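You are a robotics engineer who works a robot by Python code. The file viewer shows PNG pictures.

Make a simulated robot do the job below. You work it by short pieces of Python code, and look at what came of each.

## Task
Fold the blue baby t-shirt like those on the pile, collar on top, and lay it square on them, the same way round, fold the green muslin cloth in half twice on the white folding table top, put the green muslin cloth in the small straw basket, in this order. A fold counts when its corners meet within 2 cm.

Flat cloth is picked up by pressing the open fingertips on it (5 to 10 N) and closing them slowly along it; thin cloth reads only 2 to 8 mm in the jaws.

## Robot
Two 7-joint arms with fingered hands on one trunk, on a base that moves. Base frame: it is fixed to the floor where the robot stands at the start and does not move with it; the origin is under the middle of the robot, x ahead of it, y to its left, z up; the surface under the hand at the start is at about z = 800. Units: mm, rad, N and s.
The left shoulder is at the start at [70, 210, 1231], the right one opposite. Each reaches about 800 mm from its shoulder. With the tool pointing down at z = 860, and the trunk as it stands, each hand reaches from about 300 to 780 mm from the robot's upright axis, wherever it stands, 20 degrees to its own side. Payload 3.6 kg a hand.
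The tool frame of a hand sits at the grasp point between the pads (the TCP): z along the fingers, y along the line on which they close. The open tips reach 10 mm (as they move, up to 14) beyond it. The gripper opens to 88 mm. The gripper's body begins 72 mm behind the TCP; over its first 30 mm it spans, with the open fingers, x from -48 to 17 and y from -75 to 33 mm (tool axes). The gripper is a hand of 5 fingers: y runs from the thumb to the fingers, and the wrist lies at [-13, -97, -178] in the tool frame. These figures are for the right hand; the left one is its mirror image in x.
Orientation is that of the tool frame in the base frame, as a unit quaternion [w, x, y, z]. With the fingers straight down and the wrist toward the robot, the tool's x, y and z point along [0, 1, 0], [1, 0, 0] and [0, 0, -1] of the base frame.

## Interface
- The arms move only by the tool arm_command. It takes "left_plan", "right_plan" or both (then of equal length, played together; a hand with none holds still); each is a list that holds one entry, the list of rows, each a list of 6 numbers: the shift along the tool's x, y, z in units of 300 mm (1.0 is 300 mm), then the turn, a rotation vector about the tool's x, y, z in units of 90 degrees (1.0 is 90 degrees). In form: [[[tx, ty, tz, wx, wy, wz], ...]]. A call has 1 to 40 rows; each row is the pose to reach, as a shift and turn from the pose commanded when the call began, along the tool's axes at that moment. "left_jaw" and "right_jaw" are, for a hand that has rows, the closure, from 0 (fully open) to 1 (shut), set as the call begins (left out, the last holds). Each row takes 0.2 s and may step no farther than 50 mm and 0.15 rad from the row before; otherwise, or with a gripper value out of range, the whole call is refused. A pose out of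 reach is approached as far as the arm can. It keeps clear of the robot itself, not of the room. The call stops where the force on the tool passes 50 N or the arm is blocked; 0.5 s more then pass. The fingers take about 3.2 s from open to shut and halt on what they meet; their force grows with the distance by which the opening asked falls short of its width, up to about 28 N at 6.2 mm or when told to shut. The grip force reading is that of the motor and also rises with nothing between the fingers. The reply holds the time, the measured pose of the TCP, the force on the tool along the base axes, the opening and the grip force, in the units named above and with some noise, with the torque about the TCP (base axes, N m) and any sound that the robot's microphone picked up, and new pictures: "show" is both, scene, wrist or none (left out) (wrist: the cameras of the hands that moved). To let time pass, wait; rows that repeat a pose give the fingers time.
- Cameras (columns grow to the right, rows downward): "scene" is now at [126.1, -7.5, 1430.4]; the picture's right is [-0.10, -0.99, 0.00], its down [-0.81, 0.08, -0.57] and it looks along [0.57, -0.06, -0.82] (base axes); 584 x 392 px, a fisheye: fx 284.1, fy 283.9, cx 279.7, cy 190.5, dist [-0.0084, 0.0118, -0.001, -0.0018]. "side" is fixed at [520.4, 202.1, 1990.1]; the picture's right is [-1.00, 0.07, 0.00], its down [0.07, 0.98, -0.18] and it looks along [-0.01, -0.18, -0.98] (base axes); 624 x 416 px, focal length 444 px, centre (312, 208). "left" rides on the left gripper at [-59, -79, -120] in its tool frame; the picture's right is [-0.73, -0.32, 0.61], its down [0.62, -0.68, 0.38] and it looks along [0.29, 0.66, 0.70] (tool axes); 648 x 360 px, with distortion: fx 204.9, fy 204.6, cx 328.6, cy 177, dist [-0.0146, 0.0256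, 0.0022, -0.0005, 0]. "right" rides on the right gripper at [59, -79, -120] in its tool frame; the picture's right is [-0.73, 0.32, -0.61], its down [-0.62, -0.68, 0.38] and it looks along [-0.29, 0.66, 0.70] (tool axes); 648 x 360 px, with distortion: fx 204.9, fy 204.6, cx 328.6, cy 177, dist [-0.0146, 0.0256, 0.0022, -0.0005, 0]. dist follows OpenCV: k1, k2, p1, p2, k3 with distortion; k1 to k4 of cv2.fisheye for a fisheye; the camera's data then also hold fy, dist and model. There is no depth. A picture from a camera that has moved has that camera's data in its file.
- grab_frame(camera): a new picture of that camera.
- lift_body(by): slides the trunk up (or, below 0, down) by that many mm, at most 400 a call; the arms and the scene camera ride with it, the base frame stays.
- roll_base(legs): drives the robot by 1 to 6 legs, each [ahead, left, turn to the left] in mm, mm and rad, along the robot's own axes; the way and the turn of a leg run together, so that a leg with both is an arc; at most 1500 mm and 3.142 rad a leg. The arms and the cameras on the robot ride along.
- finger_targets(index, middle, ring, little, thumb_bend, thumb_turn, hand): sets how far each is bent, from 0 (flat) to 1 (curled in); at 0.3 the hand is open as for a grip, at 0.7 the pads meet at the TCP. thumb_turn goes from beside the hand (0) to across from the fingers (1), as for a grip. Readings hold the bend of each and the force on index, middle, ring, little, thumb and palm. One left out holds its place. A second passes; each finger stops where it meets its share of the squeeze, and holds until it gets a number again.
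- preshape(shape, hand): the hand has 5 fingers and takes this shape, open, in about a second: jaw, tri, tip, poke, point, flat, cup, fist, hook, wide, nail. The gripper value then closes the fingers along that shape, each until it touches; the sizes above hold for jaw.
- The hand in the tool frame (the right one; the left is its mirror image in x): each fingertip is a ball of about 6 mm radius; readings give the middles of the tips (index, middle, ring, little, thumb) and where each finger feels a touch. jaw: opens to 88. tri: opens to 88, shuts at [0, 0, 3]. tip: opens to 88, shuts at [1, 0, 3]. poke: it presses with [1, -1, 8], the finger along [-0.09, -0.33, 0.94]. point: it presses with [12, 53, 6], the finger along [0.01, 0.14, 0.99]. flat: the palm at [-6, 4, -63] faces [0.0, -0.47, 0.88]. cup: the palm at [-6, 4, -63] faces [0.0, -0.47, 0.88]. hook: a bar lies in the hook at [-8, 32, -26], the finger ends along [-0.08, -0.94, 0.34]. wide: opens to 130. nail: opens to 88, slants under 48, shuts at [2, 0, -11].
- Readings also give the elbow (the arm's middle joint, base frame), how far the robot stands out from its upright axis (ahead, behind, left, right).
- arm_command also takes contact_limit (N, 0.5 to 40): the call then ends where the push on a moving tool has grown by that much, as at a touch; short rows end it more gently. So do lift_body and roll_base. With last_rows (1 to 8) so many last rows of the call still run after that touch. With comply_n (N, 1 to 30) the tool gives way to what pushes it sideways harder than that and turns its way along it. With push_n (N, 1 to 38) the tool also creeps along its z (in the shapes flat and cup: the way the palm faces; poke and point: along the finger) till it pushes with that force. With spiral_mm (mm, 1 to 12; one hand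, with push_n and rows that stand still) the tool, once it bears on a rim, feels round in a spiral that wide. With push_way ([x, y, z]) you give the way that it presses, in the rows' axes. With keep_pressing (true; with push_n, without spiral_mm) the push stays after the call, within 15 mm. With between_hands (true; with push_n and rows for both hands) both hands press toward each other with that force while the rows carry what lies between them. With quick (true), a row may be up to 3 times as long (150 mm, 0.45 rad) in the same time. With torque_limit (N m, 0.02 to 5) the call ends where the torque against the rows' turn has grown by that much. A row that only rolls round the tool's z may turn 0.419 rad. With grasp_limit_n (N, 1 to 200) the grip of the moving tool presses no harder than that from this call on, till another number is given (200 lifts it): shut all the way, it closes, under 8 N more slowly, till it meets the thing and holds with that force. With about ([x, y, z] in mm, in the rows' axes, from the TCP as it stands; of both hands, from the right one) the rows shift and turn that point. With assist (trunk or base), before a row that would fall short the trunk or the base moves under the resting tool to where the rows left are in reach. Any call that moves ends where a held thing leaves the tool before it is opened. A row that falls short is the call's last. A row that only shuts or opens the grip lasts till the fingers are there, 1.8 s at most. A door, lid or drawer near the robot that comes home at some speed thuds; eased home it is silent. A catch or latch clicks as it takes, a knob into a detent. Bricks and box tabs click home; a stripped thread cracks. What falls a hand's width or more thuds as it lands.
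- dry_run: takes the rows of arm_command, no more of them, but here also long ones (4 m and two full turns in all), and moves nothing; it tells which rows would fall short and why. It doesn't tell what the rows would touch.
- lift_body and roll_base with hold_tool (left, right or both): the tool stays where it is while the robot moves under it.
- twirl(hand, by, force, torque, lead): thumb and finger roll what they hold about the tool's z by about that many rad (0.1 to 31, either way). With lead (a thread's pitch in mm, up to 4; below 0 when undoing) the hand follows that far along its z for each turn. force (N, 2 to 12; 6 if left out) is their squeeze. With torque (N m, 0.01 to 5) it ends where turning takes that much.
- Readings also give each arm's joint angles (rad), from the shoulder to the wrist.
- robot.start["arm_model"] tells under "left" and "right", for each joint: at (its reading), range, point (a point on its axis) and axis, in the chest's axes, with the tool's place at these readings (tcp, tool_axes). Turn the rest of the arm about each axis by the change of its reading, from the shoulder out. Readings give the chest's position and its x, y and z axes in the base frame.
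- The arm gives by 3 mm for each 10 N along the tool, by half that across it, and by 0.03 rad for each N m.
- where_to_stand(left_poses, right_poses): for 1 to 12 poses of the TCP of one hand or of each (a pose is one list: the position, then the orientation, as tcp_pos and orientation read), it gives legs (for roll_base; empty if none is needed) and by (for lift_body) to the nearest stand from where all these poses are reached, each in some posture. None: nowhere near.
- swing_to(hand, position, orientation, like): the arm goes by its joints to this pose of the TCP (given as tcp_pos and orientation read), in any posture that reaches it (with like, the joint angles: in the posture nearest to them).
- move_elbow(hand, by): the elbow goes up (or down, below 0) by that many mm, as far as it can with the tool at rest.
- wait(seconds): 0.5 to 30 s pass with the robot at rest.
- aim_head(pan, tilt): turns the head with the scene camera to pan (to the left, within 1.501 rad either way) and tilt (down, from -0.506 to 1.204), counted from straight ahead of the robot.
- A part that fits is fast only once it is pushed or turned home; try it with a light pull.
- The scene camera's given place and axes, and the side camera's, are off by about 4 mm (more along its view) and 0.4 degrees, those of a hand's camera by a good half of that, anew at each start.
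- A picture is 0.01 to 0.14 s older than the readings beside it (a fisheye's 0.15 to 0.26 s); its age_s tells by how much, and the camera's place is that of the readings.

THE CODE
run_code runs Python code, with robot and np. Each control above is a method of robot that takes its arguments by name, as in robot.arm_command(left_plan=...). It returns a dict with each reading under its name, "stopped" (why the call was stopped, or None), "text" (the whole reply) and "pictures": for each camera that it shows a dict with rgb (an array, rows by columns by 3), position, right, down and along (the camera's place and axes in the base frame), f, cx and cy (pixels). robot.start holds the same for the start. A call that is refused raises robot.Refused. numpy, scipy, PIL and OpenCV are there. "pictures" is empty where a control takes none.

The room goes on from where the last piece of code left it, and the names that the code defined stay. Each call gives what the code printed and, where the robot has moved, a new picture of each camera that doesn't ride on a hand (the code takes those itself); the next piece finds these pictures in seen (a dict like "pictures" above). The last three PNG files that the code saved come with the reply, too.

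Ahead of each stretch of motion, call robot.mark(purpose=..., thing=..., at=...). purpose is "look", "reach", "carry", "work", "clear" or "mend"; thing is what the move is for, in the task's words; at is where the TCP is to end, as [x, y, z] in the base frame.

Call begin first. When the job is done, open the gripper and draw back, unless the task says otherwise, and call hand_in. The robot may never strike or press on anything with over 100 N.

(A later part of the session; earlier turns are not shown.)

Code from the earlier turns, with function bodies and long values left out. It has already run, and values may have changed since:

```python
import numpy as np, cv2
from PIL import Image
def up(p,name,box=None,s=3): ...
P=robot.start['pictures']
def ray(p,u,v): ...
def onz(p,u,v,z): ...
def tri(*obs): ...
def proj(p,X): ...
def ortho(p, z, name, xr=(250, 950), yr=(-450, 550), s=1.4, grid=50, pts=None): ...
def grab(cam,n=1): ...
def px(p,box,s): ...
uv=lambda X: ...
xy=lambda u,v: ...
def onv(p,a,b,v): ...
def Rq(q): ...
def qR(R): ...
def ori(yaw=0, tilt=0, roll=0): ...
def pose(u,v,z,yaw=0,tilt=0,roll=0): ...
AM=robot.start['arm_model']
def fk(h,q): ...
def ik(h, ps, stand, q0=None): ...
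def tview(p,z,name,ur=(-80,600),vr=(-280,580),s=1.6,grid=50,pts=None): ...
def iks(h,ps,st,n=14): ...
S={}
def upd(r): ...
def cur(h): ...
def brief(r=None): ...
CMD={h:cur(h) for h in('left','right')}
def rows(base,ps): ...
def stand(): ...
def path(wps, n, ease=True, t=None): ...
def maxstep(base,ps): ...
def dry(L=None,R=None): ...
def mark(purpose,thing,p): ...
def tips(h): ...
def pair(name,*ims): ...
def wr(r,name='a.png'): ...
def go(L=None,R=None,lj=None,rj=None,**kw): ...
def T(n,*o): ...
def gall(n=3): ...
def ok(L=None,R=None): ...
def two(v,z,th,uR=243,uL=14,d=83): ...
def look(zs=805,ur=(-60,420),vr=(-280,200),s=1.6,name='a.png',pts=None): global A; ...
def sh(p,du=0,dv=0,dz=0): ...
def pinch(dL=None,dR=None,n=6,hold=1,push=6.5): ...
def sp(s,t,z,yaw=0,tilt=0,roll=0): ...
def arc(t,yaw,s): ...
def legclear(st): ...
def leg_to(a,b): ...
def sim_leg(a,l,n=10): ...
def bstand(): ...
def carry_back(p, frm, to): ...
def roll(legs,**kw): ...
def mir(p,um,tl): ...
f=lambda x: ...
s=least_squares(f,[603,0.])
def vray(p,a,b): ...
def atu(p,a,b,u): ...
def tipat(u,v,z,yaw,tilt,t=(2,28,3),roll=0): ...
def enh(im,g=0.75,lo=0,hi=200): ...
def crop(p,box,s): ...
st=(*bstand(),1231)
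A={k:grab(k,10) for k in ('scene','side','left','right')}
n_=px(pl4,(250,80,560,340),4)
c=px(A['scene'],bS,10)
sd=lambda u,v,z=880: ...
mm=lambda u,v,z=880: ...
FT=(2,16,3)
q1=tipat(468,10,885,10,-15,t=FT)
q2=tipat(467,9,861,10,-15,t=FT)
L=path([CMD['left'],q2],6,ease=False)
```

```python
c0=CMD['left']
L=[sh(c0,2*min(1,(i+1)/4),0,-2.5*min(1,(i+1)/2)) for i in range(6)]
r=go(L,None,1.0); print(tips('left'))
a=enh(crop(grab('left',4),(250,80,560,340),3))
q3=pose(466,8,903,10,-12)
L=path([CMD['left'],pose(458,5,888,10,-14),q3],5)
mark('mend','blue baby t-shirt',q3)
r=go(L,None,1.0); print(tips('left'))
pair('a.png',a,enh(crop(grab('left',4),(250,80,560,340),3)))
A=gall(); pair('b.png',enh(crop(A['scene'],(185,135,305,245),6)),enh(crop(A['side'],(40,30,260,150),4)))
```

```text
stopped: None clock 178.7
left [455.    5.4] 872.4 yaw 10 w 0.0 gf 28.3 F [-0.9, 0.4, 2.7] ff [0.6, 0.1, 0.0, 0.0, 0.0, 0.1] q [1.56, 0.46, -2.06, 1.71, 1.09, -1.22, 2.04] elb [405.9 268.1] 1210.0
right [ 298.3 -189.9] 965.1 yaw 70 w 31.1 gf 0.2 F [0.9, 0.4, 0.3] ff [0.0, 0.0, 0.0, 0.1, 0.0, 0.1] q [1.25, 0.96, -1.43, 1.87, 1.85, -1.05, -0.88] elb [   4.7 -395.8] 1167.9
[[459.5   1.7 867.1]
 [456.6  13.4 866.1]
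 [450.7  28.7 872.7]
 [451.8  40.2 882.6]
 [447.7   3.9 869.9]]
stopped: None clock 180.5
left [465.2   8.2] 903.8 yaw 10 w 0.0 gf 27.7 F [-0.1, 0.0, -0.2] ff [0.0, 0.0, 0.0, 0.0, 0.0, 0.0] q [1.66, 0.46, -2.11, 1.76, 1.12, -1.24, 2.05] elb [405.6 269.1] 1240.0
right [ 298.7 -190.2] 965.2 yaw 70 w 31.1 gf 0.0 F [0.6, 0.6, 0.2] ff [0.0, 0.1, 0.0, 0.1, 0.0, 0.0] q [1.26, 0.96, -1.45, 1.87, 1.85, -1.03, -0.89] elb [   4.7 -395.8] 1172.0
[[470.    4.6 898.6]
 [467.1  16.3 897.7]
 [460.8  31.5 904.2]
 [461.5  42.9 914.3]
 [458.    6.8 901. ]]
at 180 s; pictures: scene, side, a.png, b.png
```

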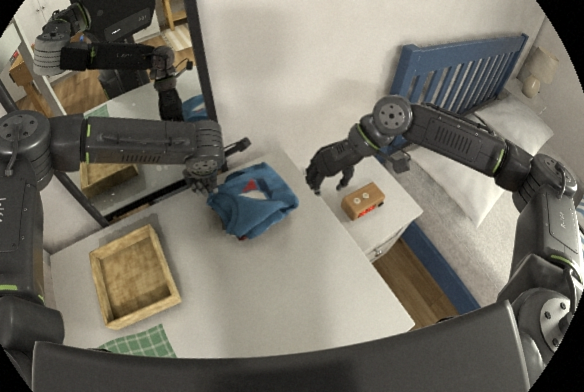

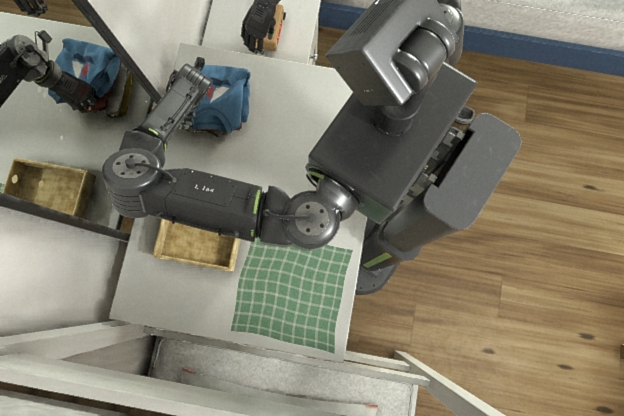

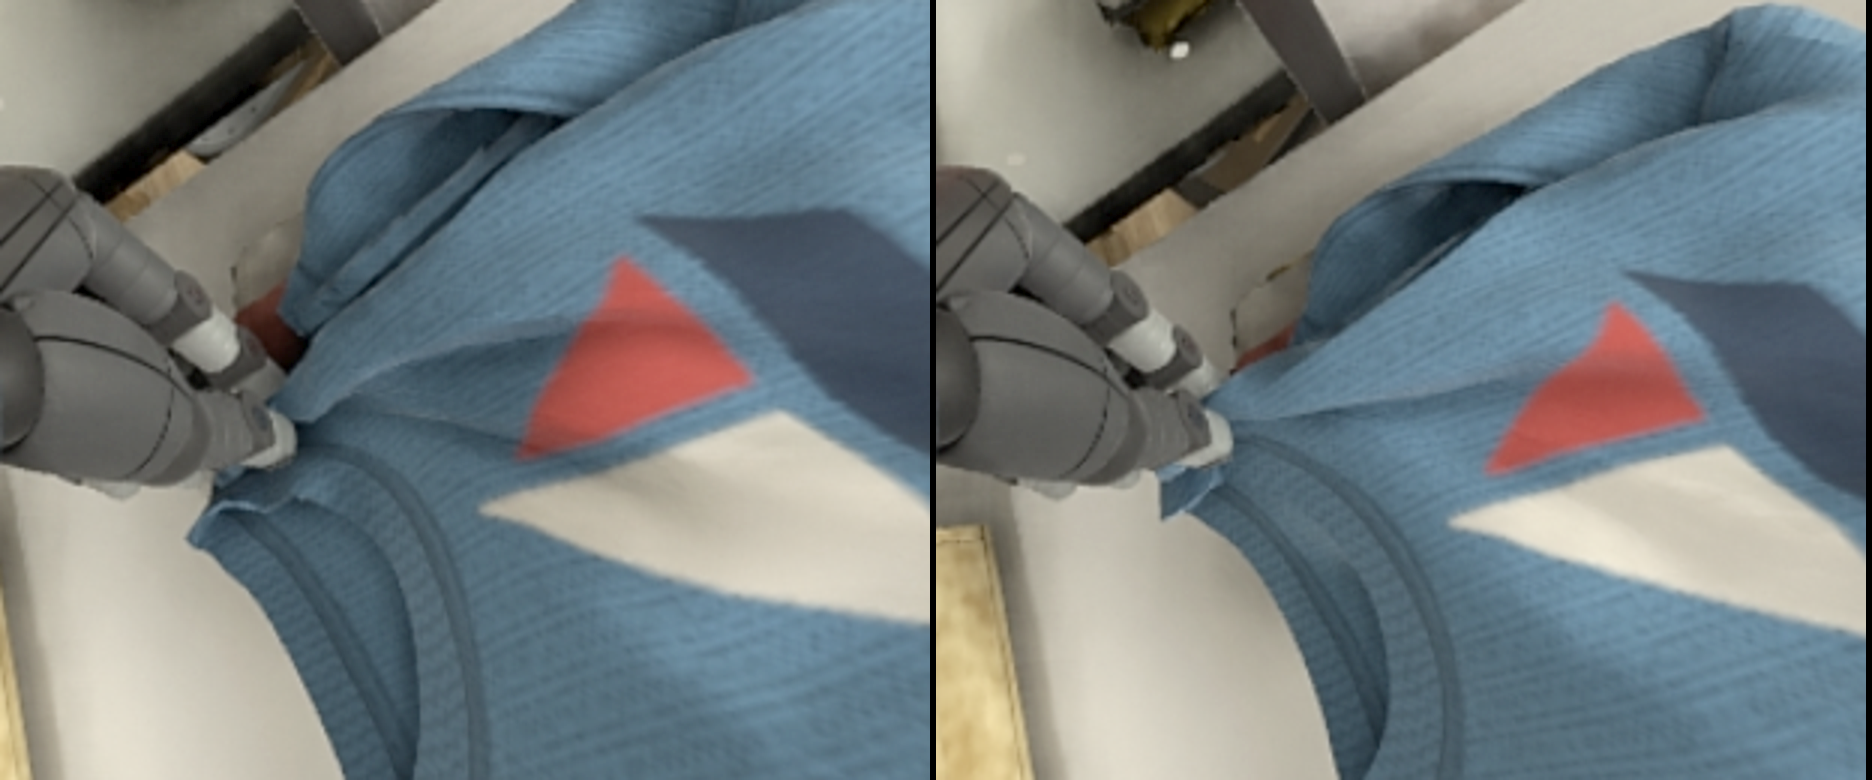

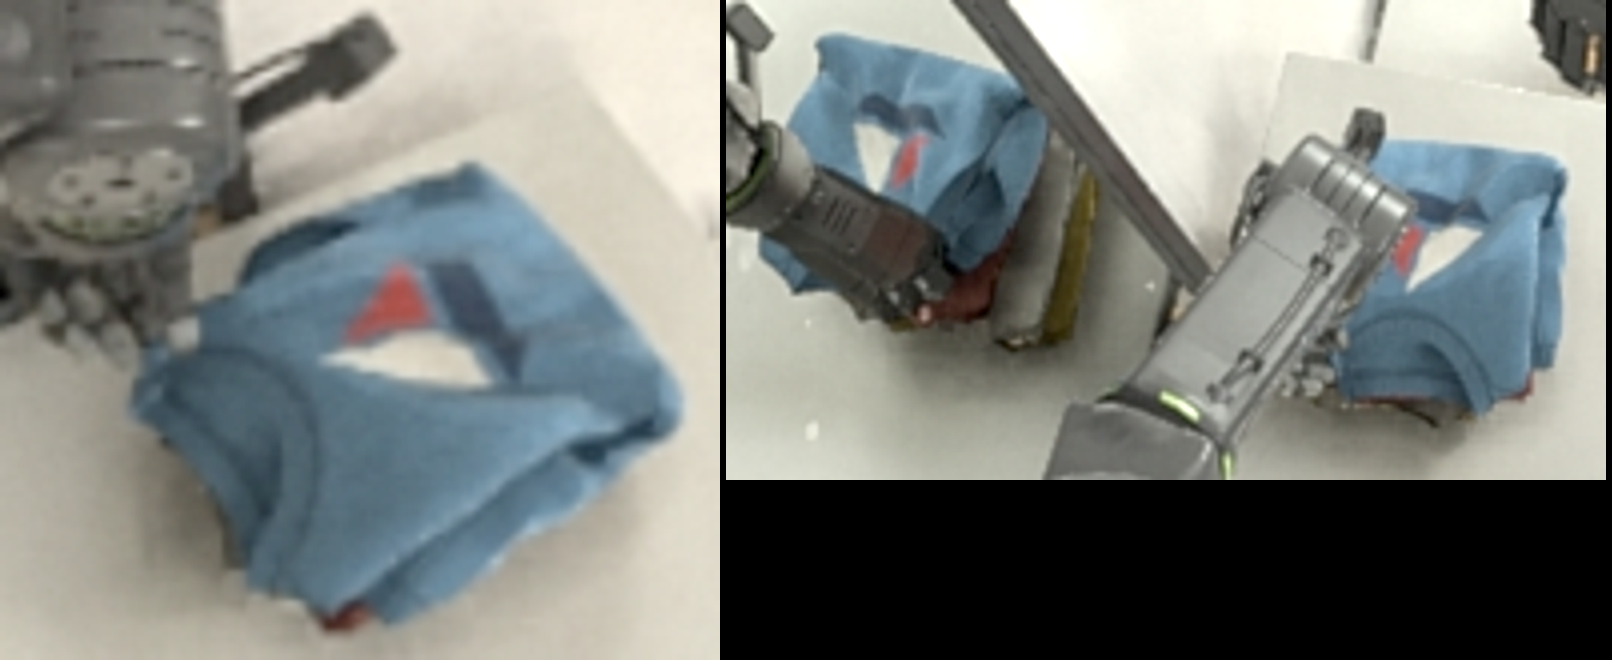

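```python
q4=pose(479,13,874,8,-10)
L=path([CMD['left'],pose(477,11,897,9,-11),q4],6)
if ok(L):
    mark('mend','blue baby t-shirt',q4)
    r=go(L,None,1.0); print(tips('left'))
    Image.fromarray(enh(crop(grab('left',4),(250,80,560,340),4))).save('a.png')
    A=gall(); pair('b.png',enh(crop(A['scene'],(185,135,305,245),6)),enh(crop(A['side'],(40,30,260,150),4)))
```

```text
stopped: None clock 182.2
left [478.4  13.6] 875.6 yaw 8 w 0.0 gf 27.3 F [0.5, 0.2, 1.9] ff [0.1, 0.0, 0.1, 0.0, 0.1, 0.1] q [1.6, 0.46, -2.14, 1.7, 1.03, -1.18, 2.04] elb [405.9 268.1] 1222.0
right [ 298.4 -189.9] 965.0 yaw 70 w 31.1 gf 0.0 F [0.3, 0.5, 0.4] ff [0.1, 0.0, 0.1, 0.0, 0.1, 0.0] q [1.26, 0.96, -1.45, 1.87, 1.85, -1.03, -0.89] elb [   4.7 -395.8] 1172.0
[[483.2   9.9 870.6]
 [480.8  21.6 869.6]
 [474.8  37.  875.9]
 [475.5  48.4 886. ]
 [471.3  12.5 872.5]]
at 182 s; pictures: scene, side, a.png, b.png
```

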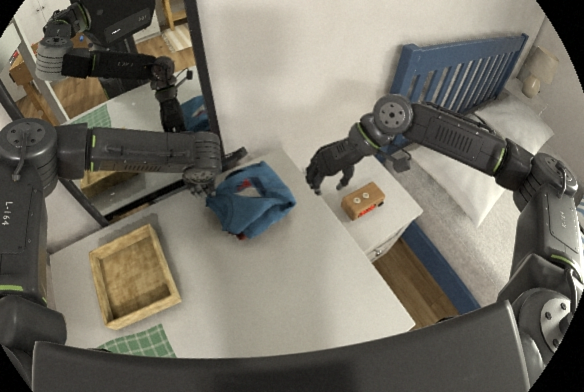

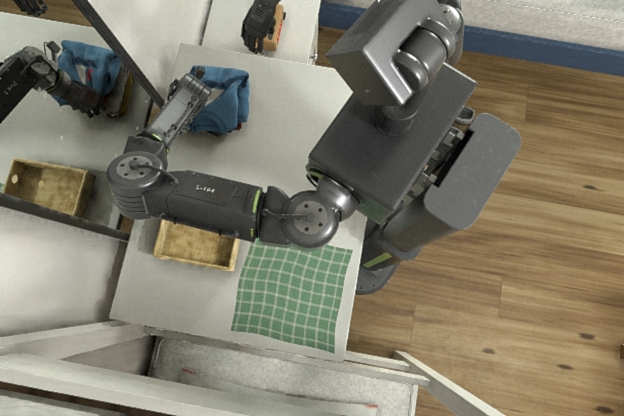

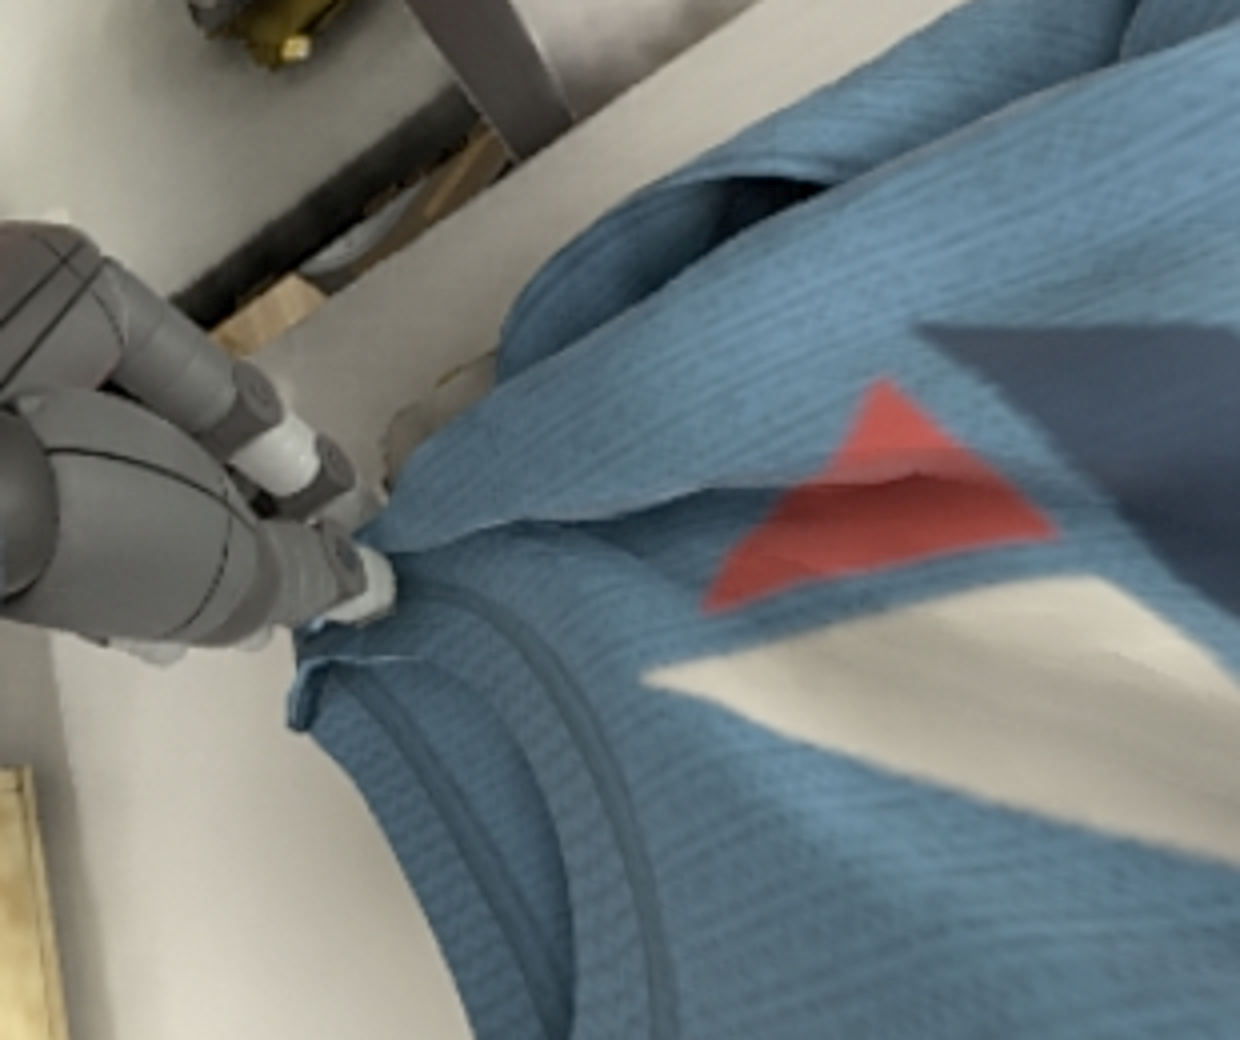

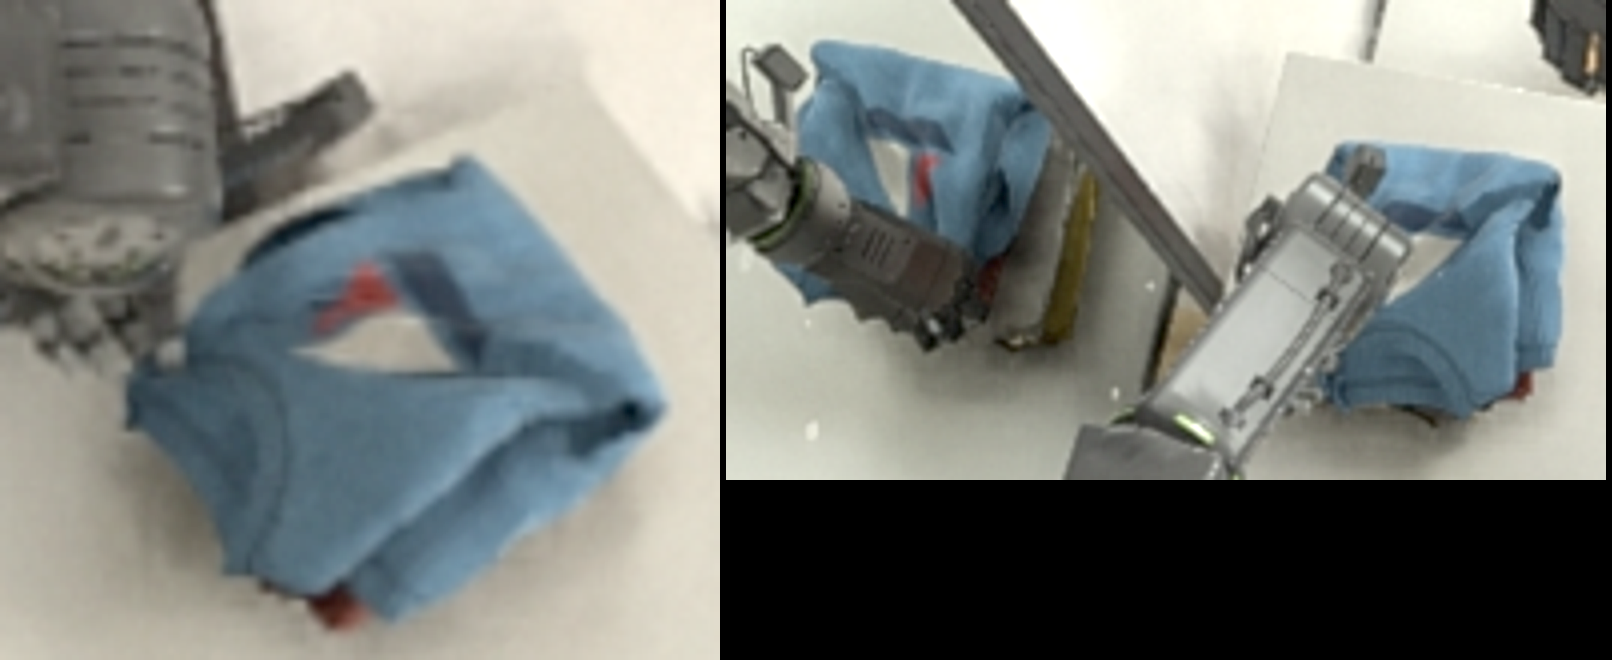

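```python
A={k:grab(k,8) for k in ('scene','side','left','right')}
ur=(290,590); vr=(-200,90)
pair('a.png',enh(tview(A['scene'],875,None,ur,vr,2.2)),enh(tview(A['side'],875,None,ur,vr,2.2)))
pair('b.png',enh(crop(A['right'],(290,100,400,250),6),0.9,0,230),enh(crop(A['left'],(300,60,648,360),3)))
```

```text
at 182 s; pictures: a.png, b.png
```

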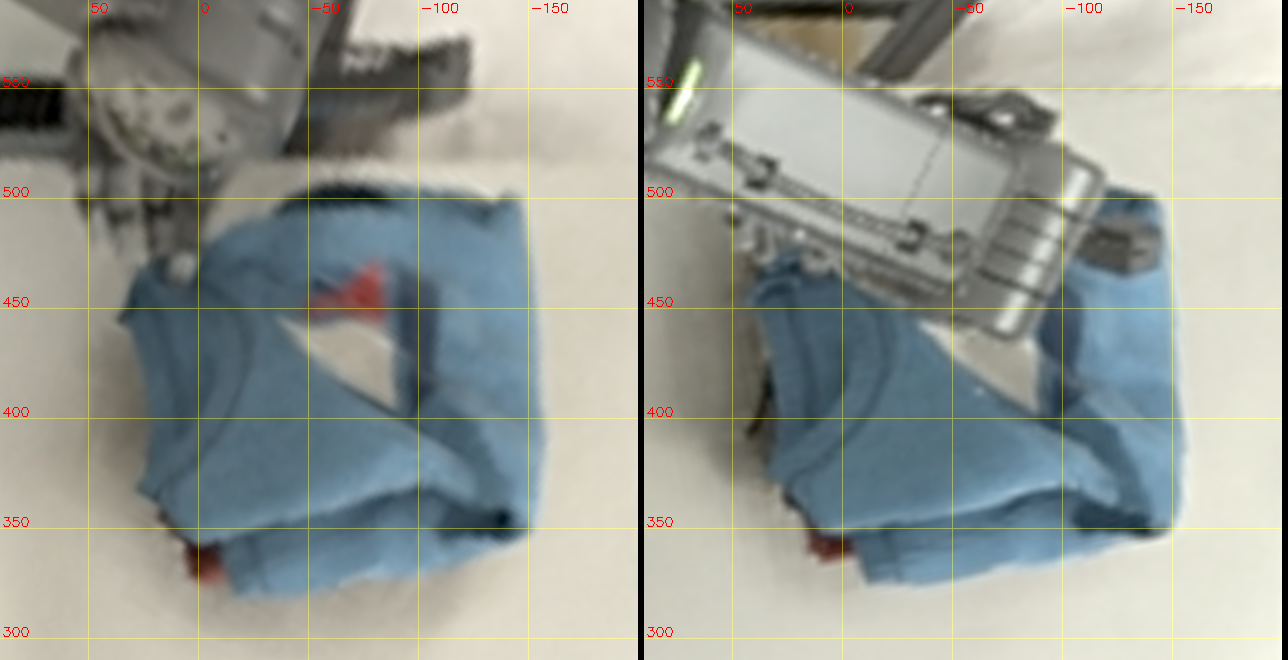

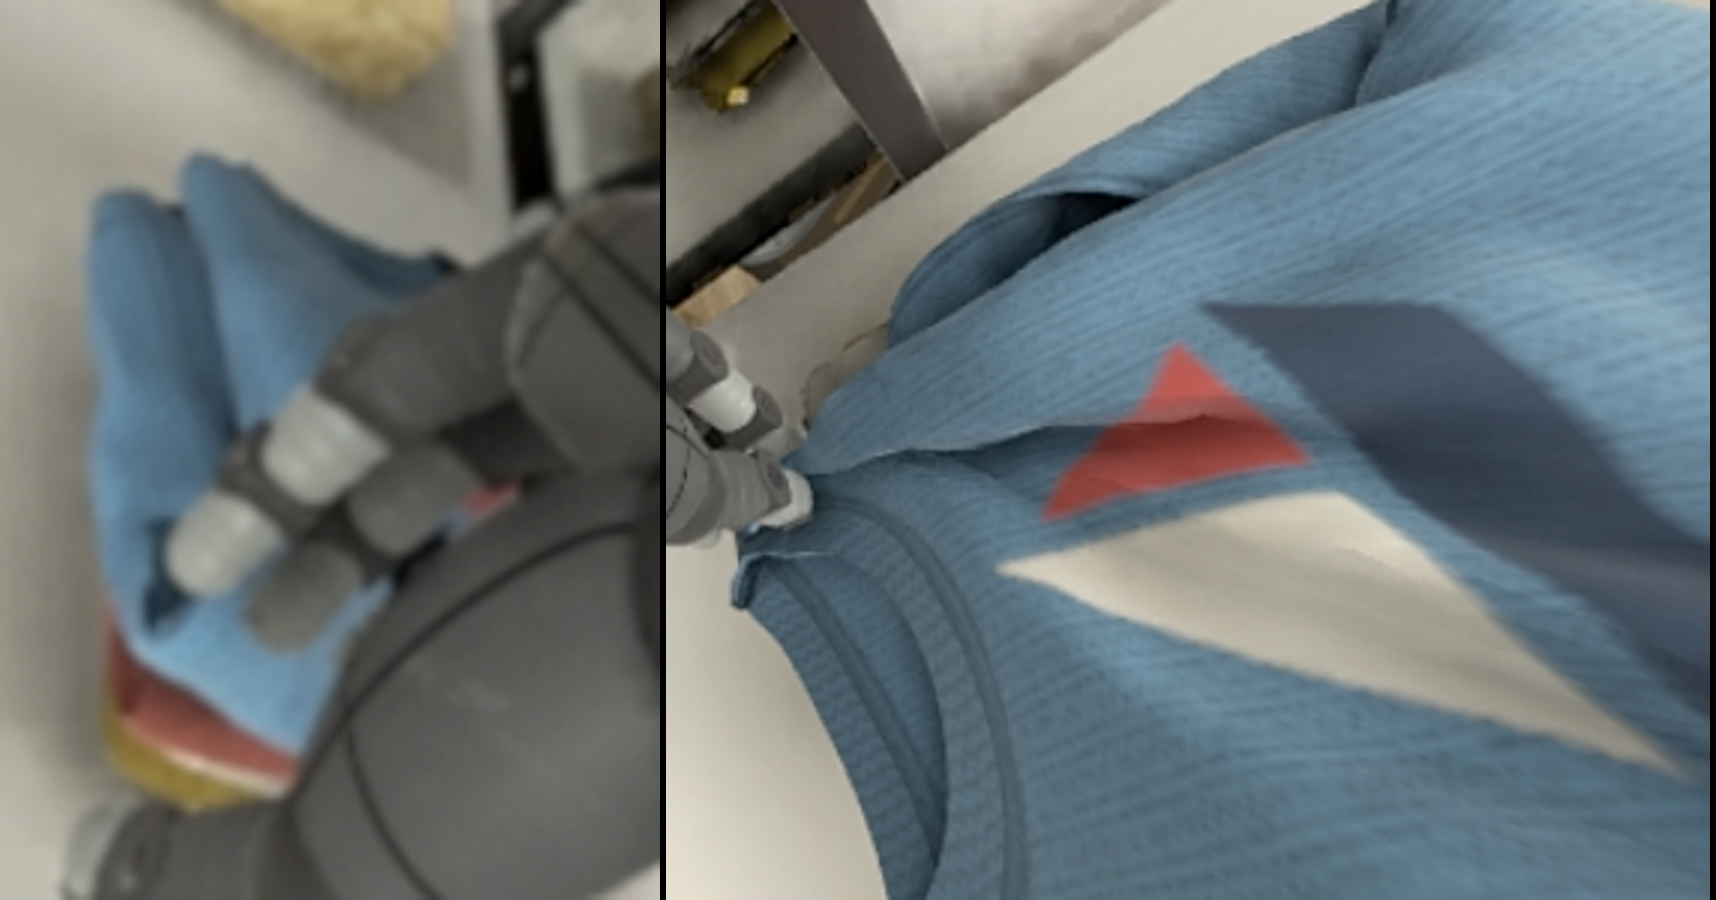

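```python
c0=CMD['left']
q5=pose(500,0,940,4,-14)
L=[sh(c0,0,0,0),sh(c0,-1,0,1),sh(c0,-1,0,4),sh(c0,0,0,10)]
L+=path([L[-1],q5],4)
if ok(L):
    mark('clear','blue baby t-shirt',q5)
    r=go(L,None,0.72); print(tips('left'))
    A={k:grab(k,8) for k in ('scene','side','left','right')}
    pair('a.png',enh(tview(A['scene'],875,None,ur,vr,2.2)),enh(tview(A['side'],875,None,ur,vr,2.2)))
    pair('b.png',enh(crop(A['right'],(290,100,400,250),6),0.9,0,230),enh(crop(A['left'],(260,60,608,360),3)))
    pair('c.png',enh(crop(A['scene'],(185,135,305,245),6)),enh(crop(A['side'],(40,30,260,150),4)))
```

```text
stopped: None clock 185.0
left [499.5   0.8] 940.6 yaw 4 w 25.9 gf 0.1 F [0.2, 0.2, -0.5] ff [0.1, 0.0, 0.1, 0.0, 0.0, 0.0] q [1.72, 0.49, -2.06, 1.65, 1.25, -1.19, 1.77] elb [404.9 276.1] 1257.0
right [ 298.6 -190. ] 965.0 yaw 70 w 31.1 gf 0.0 F [0.4, 0.5, 0.4] ff [0.0, 0.1, 0.0, 0.0, 0.0, 0.1] q [1.27, 0.96, -1.46, 1.87, 1.86, -1.03, -0.89] elb [   4.7 -395.8] 1172.0
[[516.3  -2.8 932.8]
 [515.9  11.2 933.3]
 [514.6  25.  935.2]
 [518.3  38.5 944.7]
 [480.6  -0.1 943.4]]
at 185 s; pictures: scene, side, a.png, b.png, c.png
```

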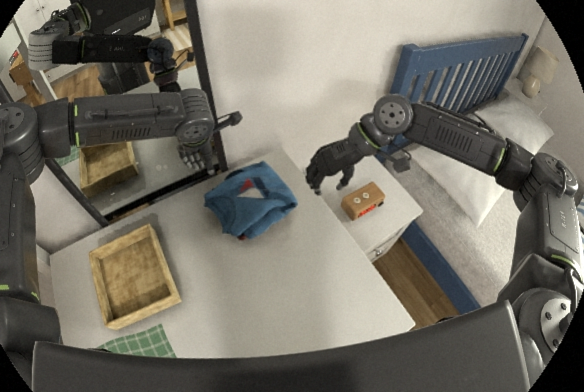

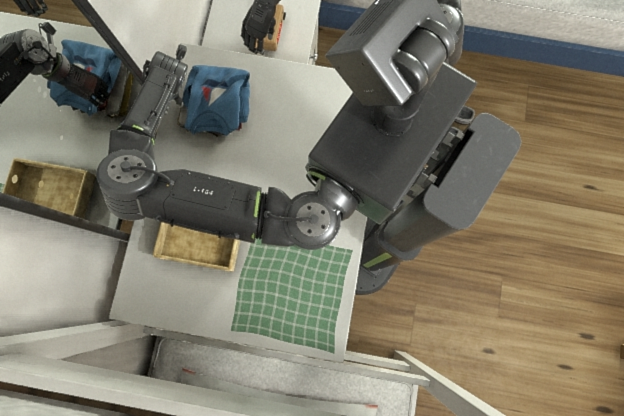

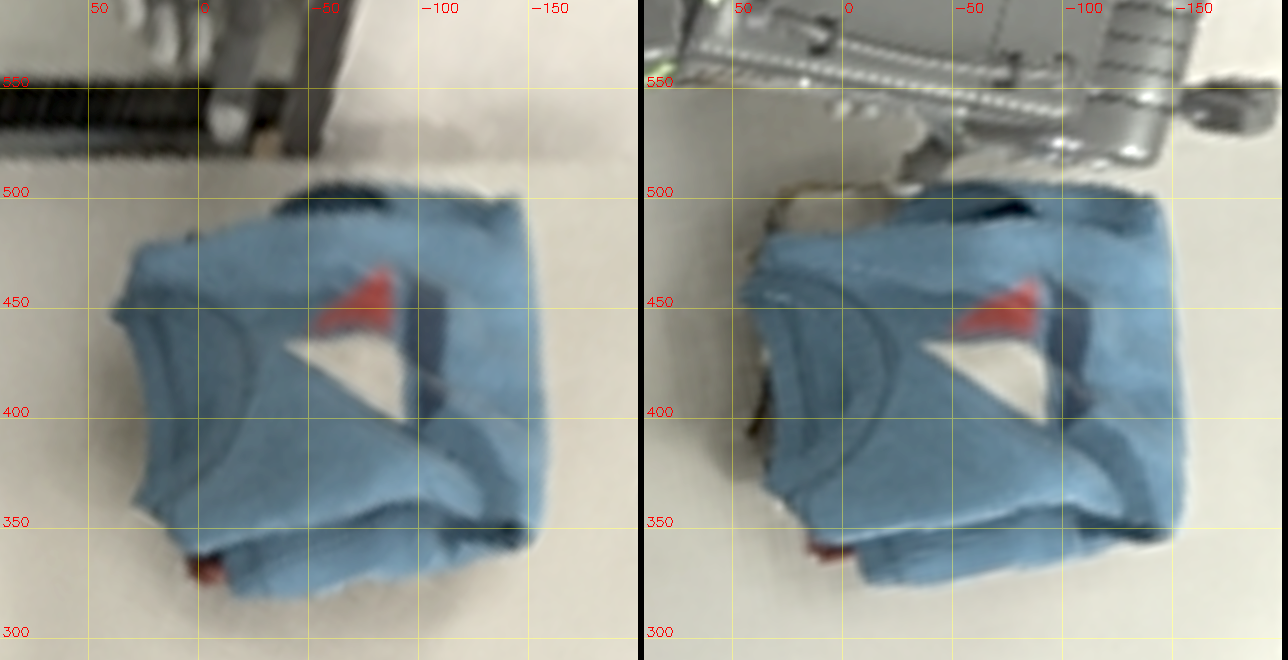

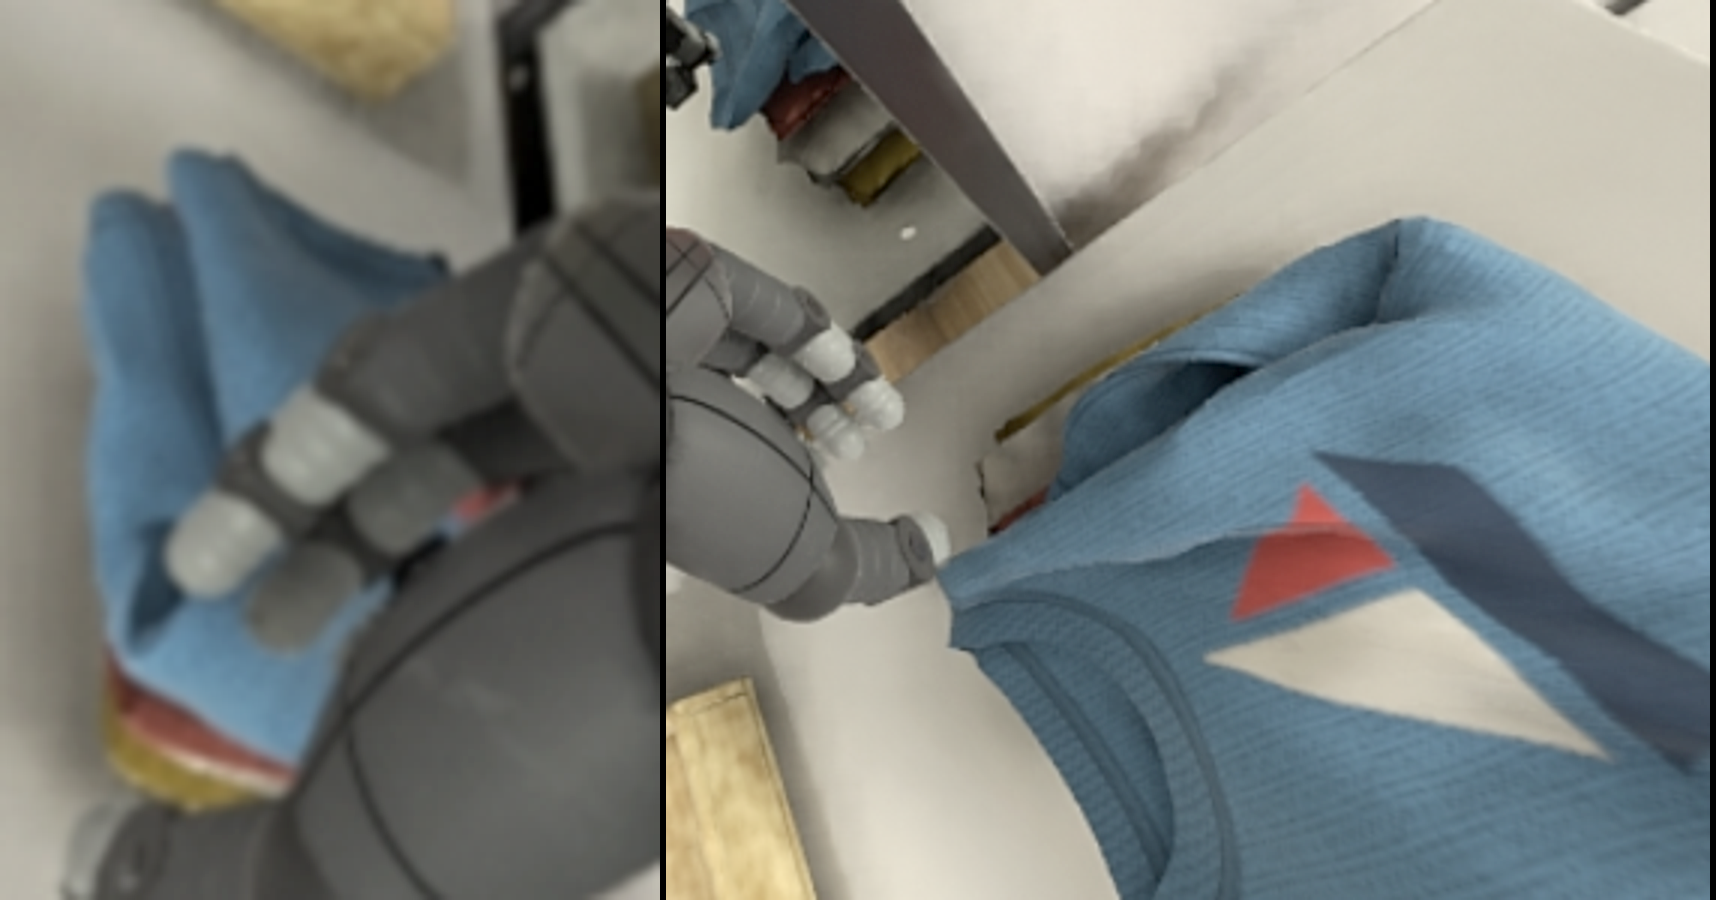

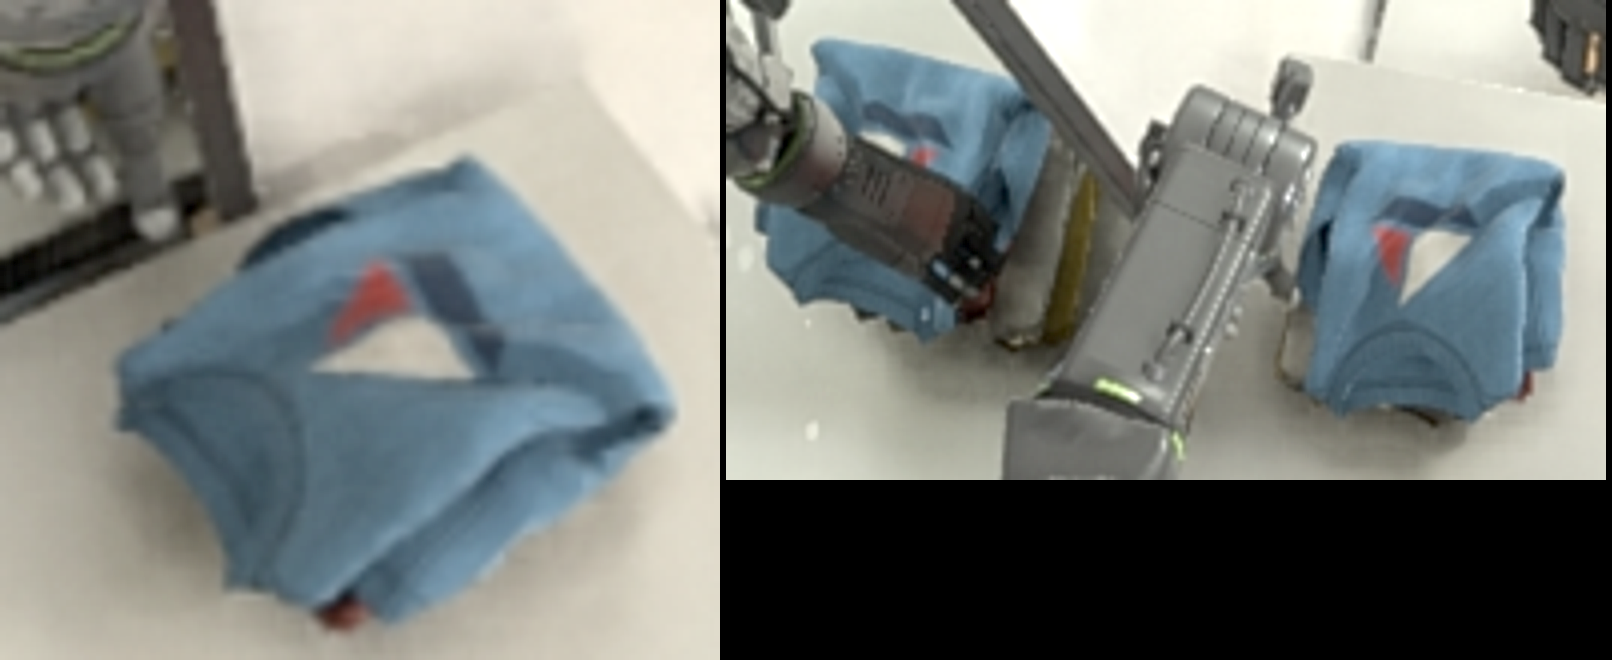

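```python
pair('a.png',enh(tview(P['side'],848,None,ur,vr,2.2),0.6),enh(tview(A['side'],848,None,ur,vr,2.2),0.6))
pair('b.png',enh(tview(mir(P['side'],*s.x),826,None,ur,vr,2.2),0.6),enh(tview(mir(A['side'],*s.x),826,None,ur,vr,2.2),0.6))
pair('c.png',enh(tview(A['scene'],848,None,ur,vr,2.2),0.6),enh(tview(A['right'],848,None,ur,vr,2.2),0.8,0,240))
```

```text
at 185 s; pictures: a.png, b.png, c.png
```

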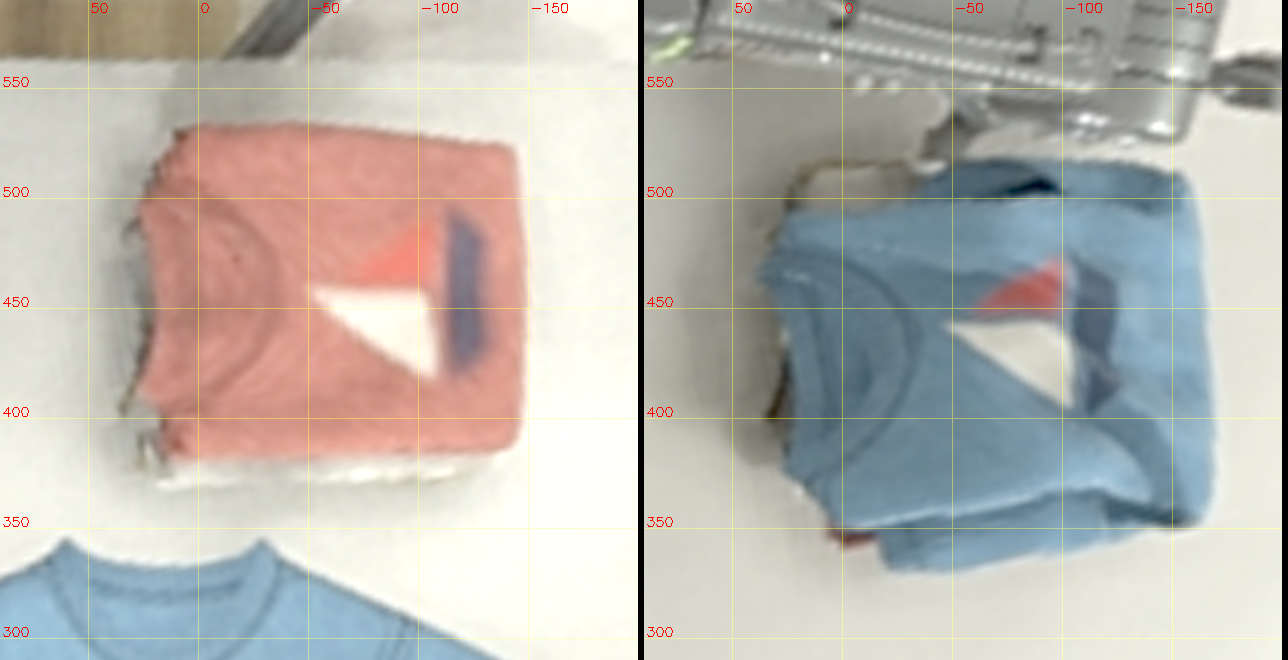

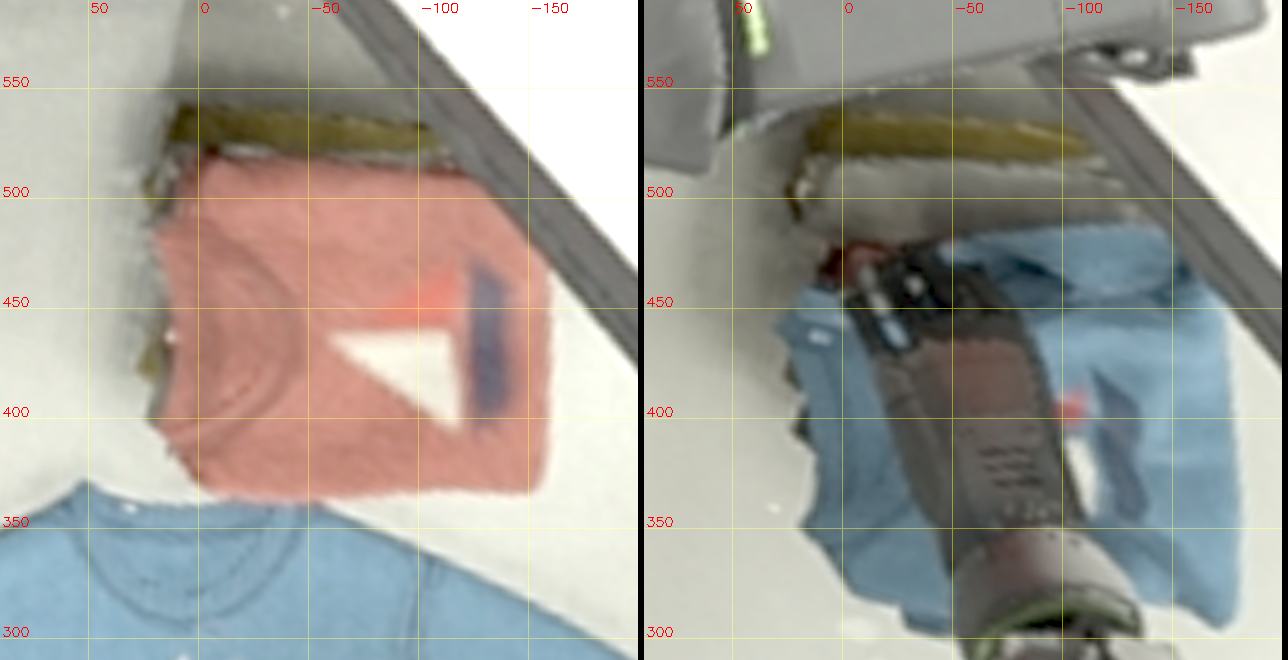

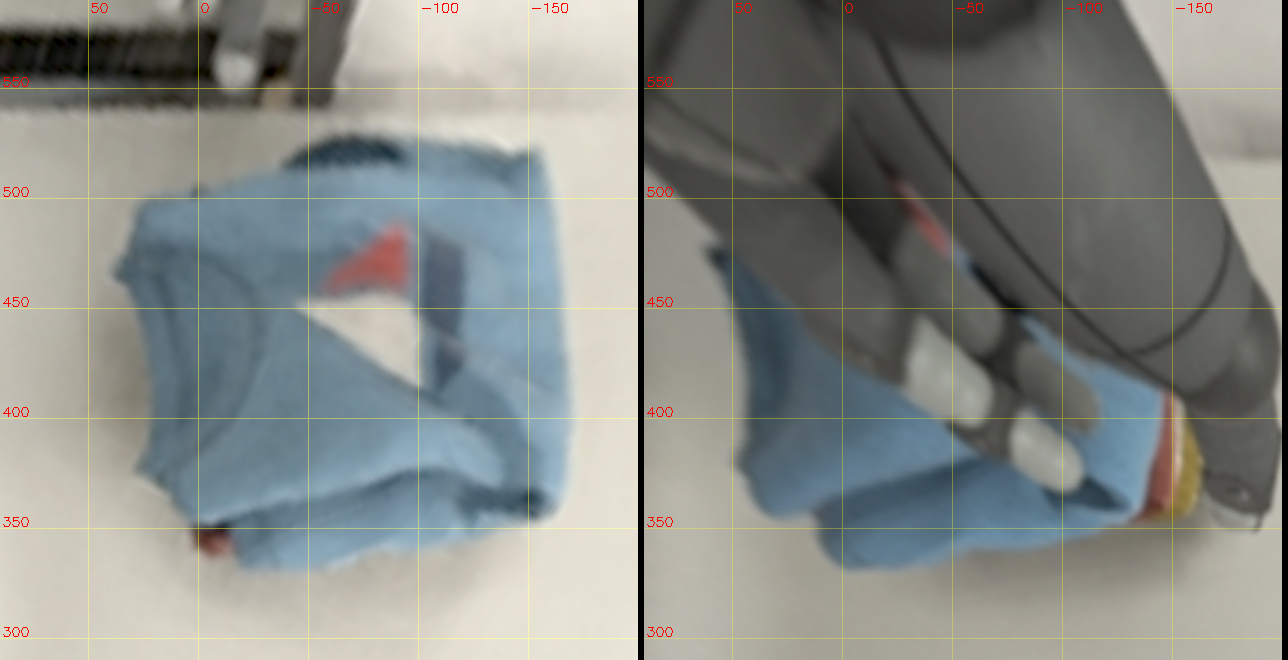

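```python
RT=(-2,22,3)
for tilt in (15,25,35):
  for u in (310,374):
    p=tipat(u,-43,847,2,tilt,t=RT); q,e,el=ik('right',p,st,np.array(S['right_joint angles'])); print(tilt,u,np.round(q,2),e,el)
print(np.round(AM['right']['range'],2).tolist())
```

```text
15 310 [ 0.01  0.42 -0.87  2.17 -0.19 -1.05  0.6 ] 0.0 (np.float64(-98.0), np.float64(-208.0), 943)
15 374 [ 0.23  0.36 -0.94  1.98 -0.1  -1.05  0.65] 0.0 (np.float64(-31.0), np.float64(-215.0), 948)
25 310 [-0.49 -0.15 -0.33  2.13  0.09 -0.66 -0.42] 0.0 (np.float64(-161.0), np.float64(-3.0), 952)
25 374 [-0.24 -0.1  -0.42  1.96 -0.05 -0.7  -0.16] 0.0 (np.float64(-100.0), np.float64(-46.0), 929)
35 310 [ 0.41  0.67 -1.52  2.06  2.3   0.98 -1.6 ] 0.0 (np.float64(-47.0), np.float64(-298.0), 995)
35 374 [-0.36 -0.26 -0.26  1.9   0.37 -0.46 -0.75] 0.0 (np.float64(-111.0), np.float64(8.0), 946)
[[-1.15, 2.97], [-0.4, 2.57], [-2.57, 2.57], [0.03, 2.51], [-2.86, 2.86], [-1.41, 1.41], [-3.0, 3.0]]
at 185 s; pictures: none, as the robot has not moved
```

```python
RT=(-2,37,3)
f0=tipat(308,-43,847,2,15,t=RT)
R=path([CMD['right'],pose(270,-85,890,22,10),f0],12)
print(ok(None,R)); f1=sh(f0,66,0,0)
print(robot.dry_run(right_plan=[rows(CMD['right'],R+[sh(f0,33,0,0),f1])])['text'])
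```

```text
True
every row is in reach
right fingertips at the last pose, as now bent (base frame): [[688.0, -285.0, 844.0], [685.0, -298.0, 844.0], [682.0, -312.0, 847.0], [678.0, -324.0, 857.0], [646.0, -281.0, 834.0]]
at 185 s; pictures: scene, side
```

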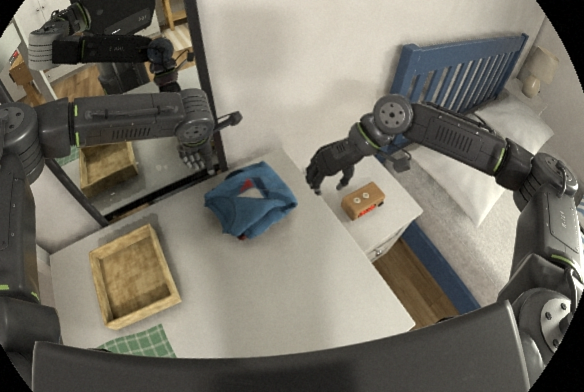

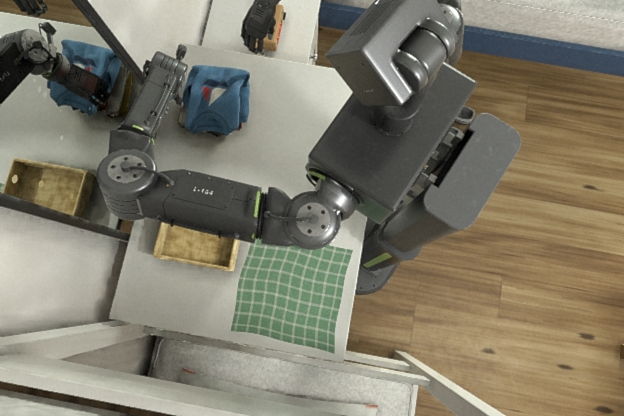

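```python
mark('mend','pile of t-shirts',f0)
r=go(None,R,None,0.3); print(tips('right'))
A={k:grab(k,6) for k in ('scene','side','left','right')}
pair('a.png',enh(crop(A['right'],(120,40,480,340),3),0.9,0,240))
pair('c.png',enh(crop(A['scene'],(185,135,345,285),5)),enh(crop(A['side'],(40,30,300,170),3)))
```

```text
stopped: None clock 188.0
left [499.7   1.1] 940.7 yaw 4 w 25.9 gf 0.1 F [0.2, 0.2, -0.6] ff [0.0, 0.0, 0.0, 0.0, 0.0, 0.1] q [1.72, 0.49, -2.06, 1.65, 1.25, -1.18, 1.77] elb [404.9 276.1] 1256.0
right [269.7 -41.7] 841.2 yaw 2 w 60.5 gf 0.1 F [0.7, -0.5, 0.2] ff [0.0, 0.1, 0.1, 0.0, 0.0, 0.0] q [0.41, 0.65, -1.37, 2.22, -0.26, -1.16, 1.11] elb [ -40.6 -297.9] 992.0
[[306.1 -35.  847.9]
 [306.6 -49.  847.7]
 [305.8 -63.7 850.6]
 [304.5 -76.4 861.1]
 [233.2 -43.1 829. ]]
at 188 s; pictures: scene, side, a.png, c.png
```

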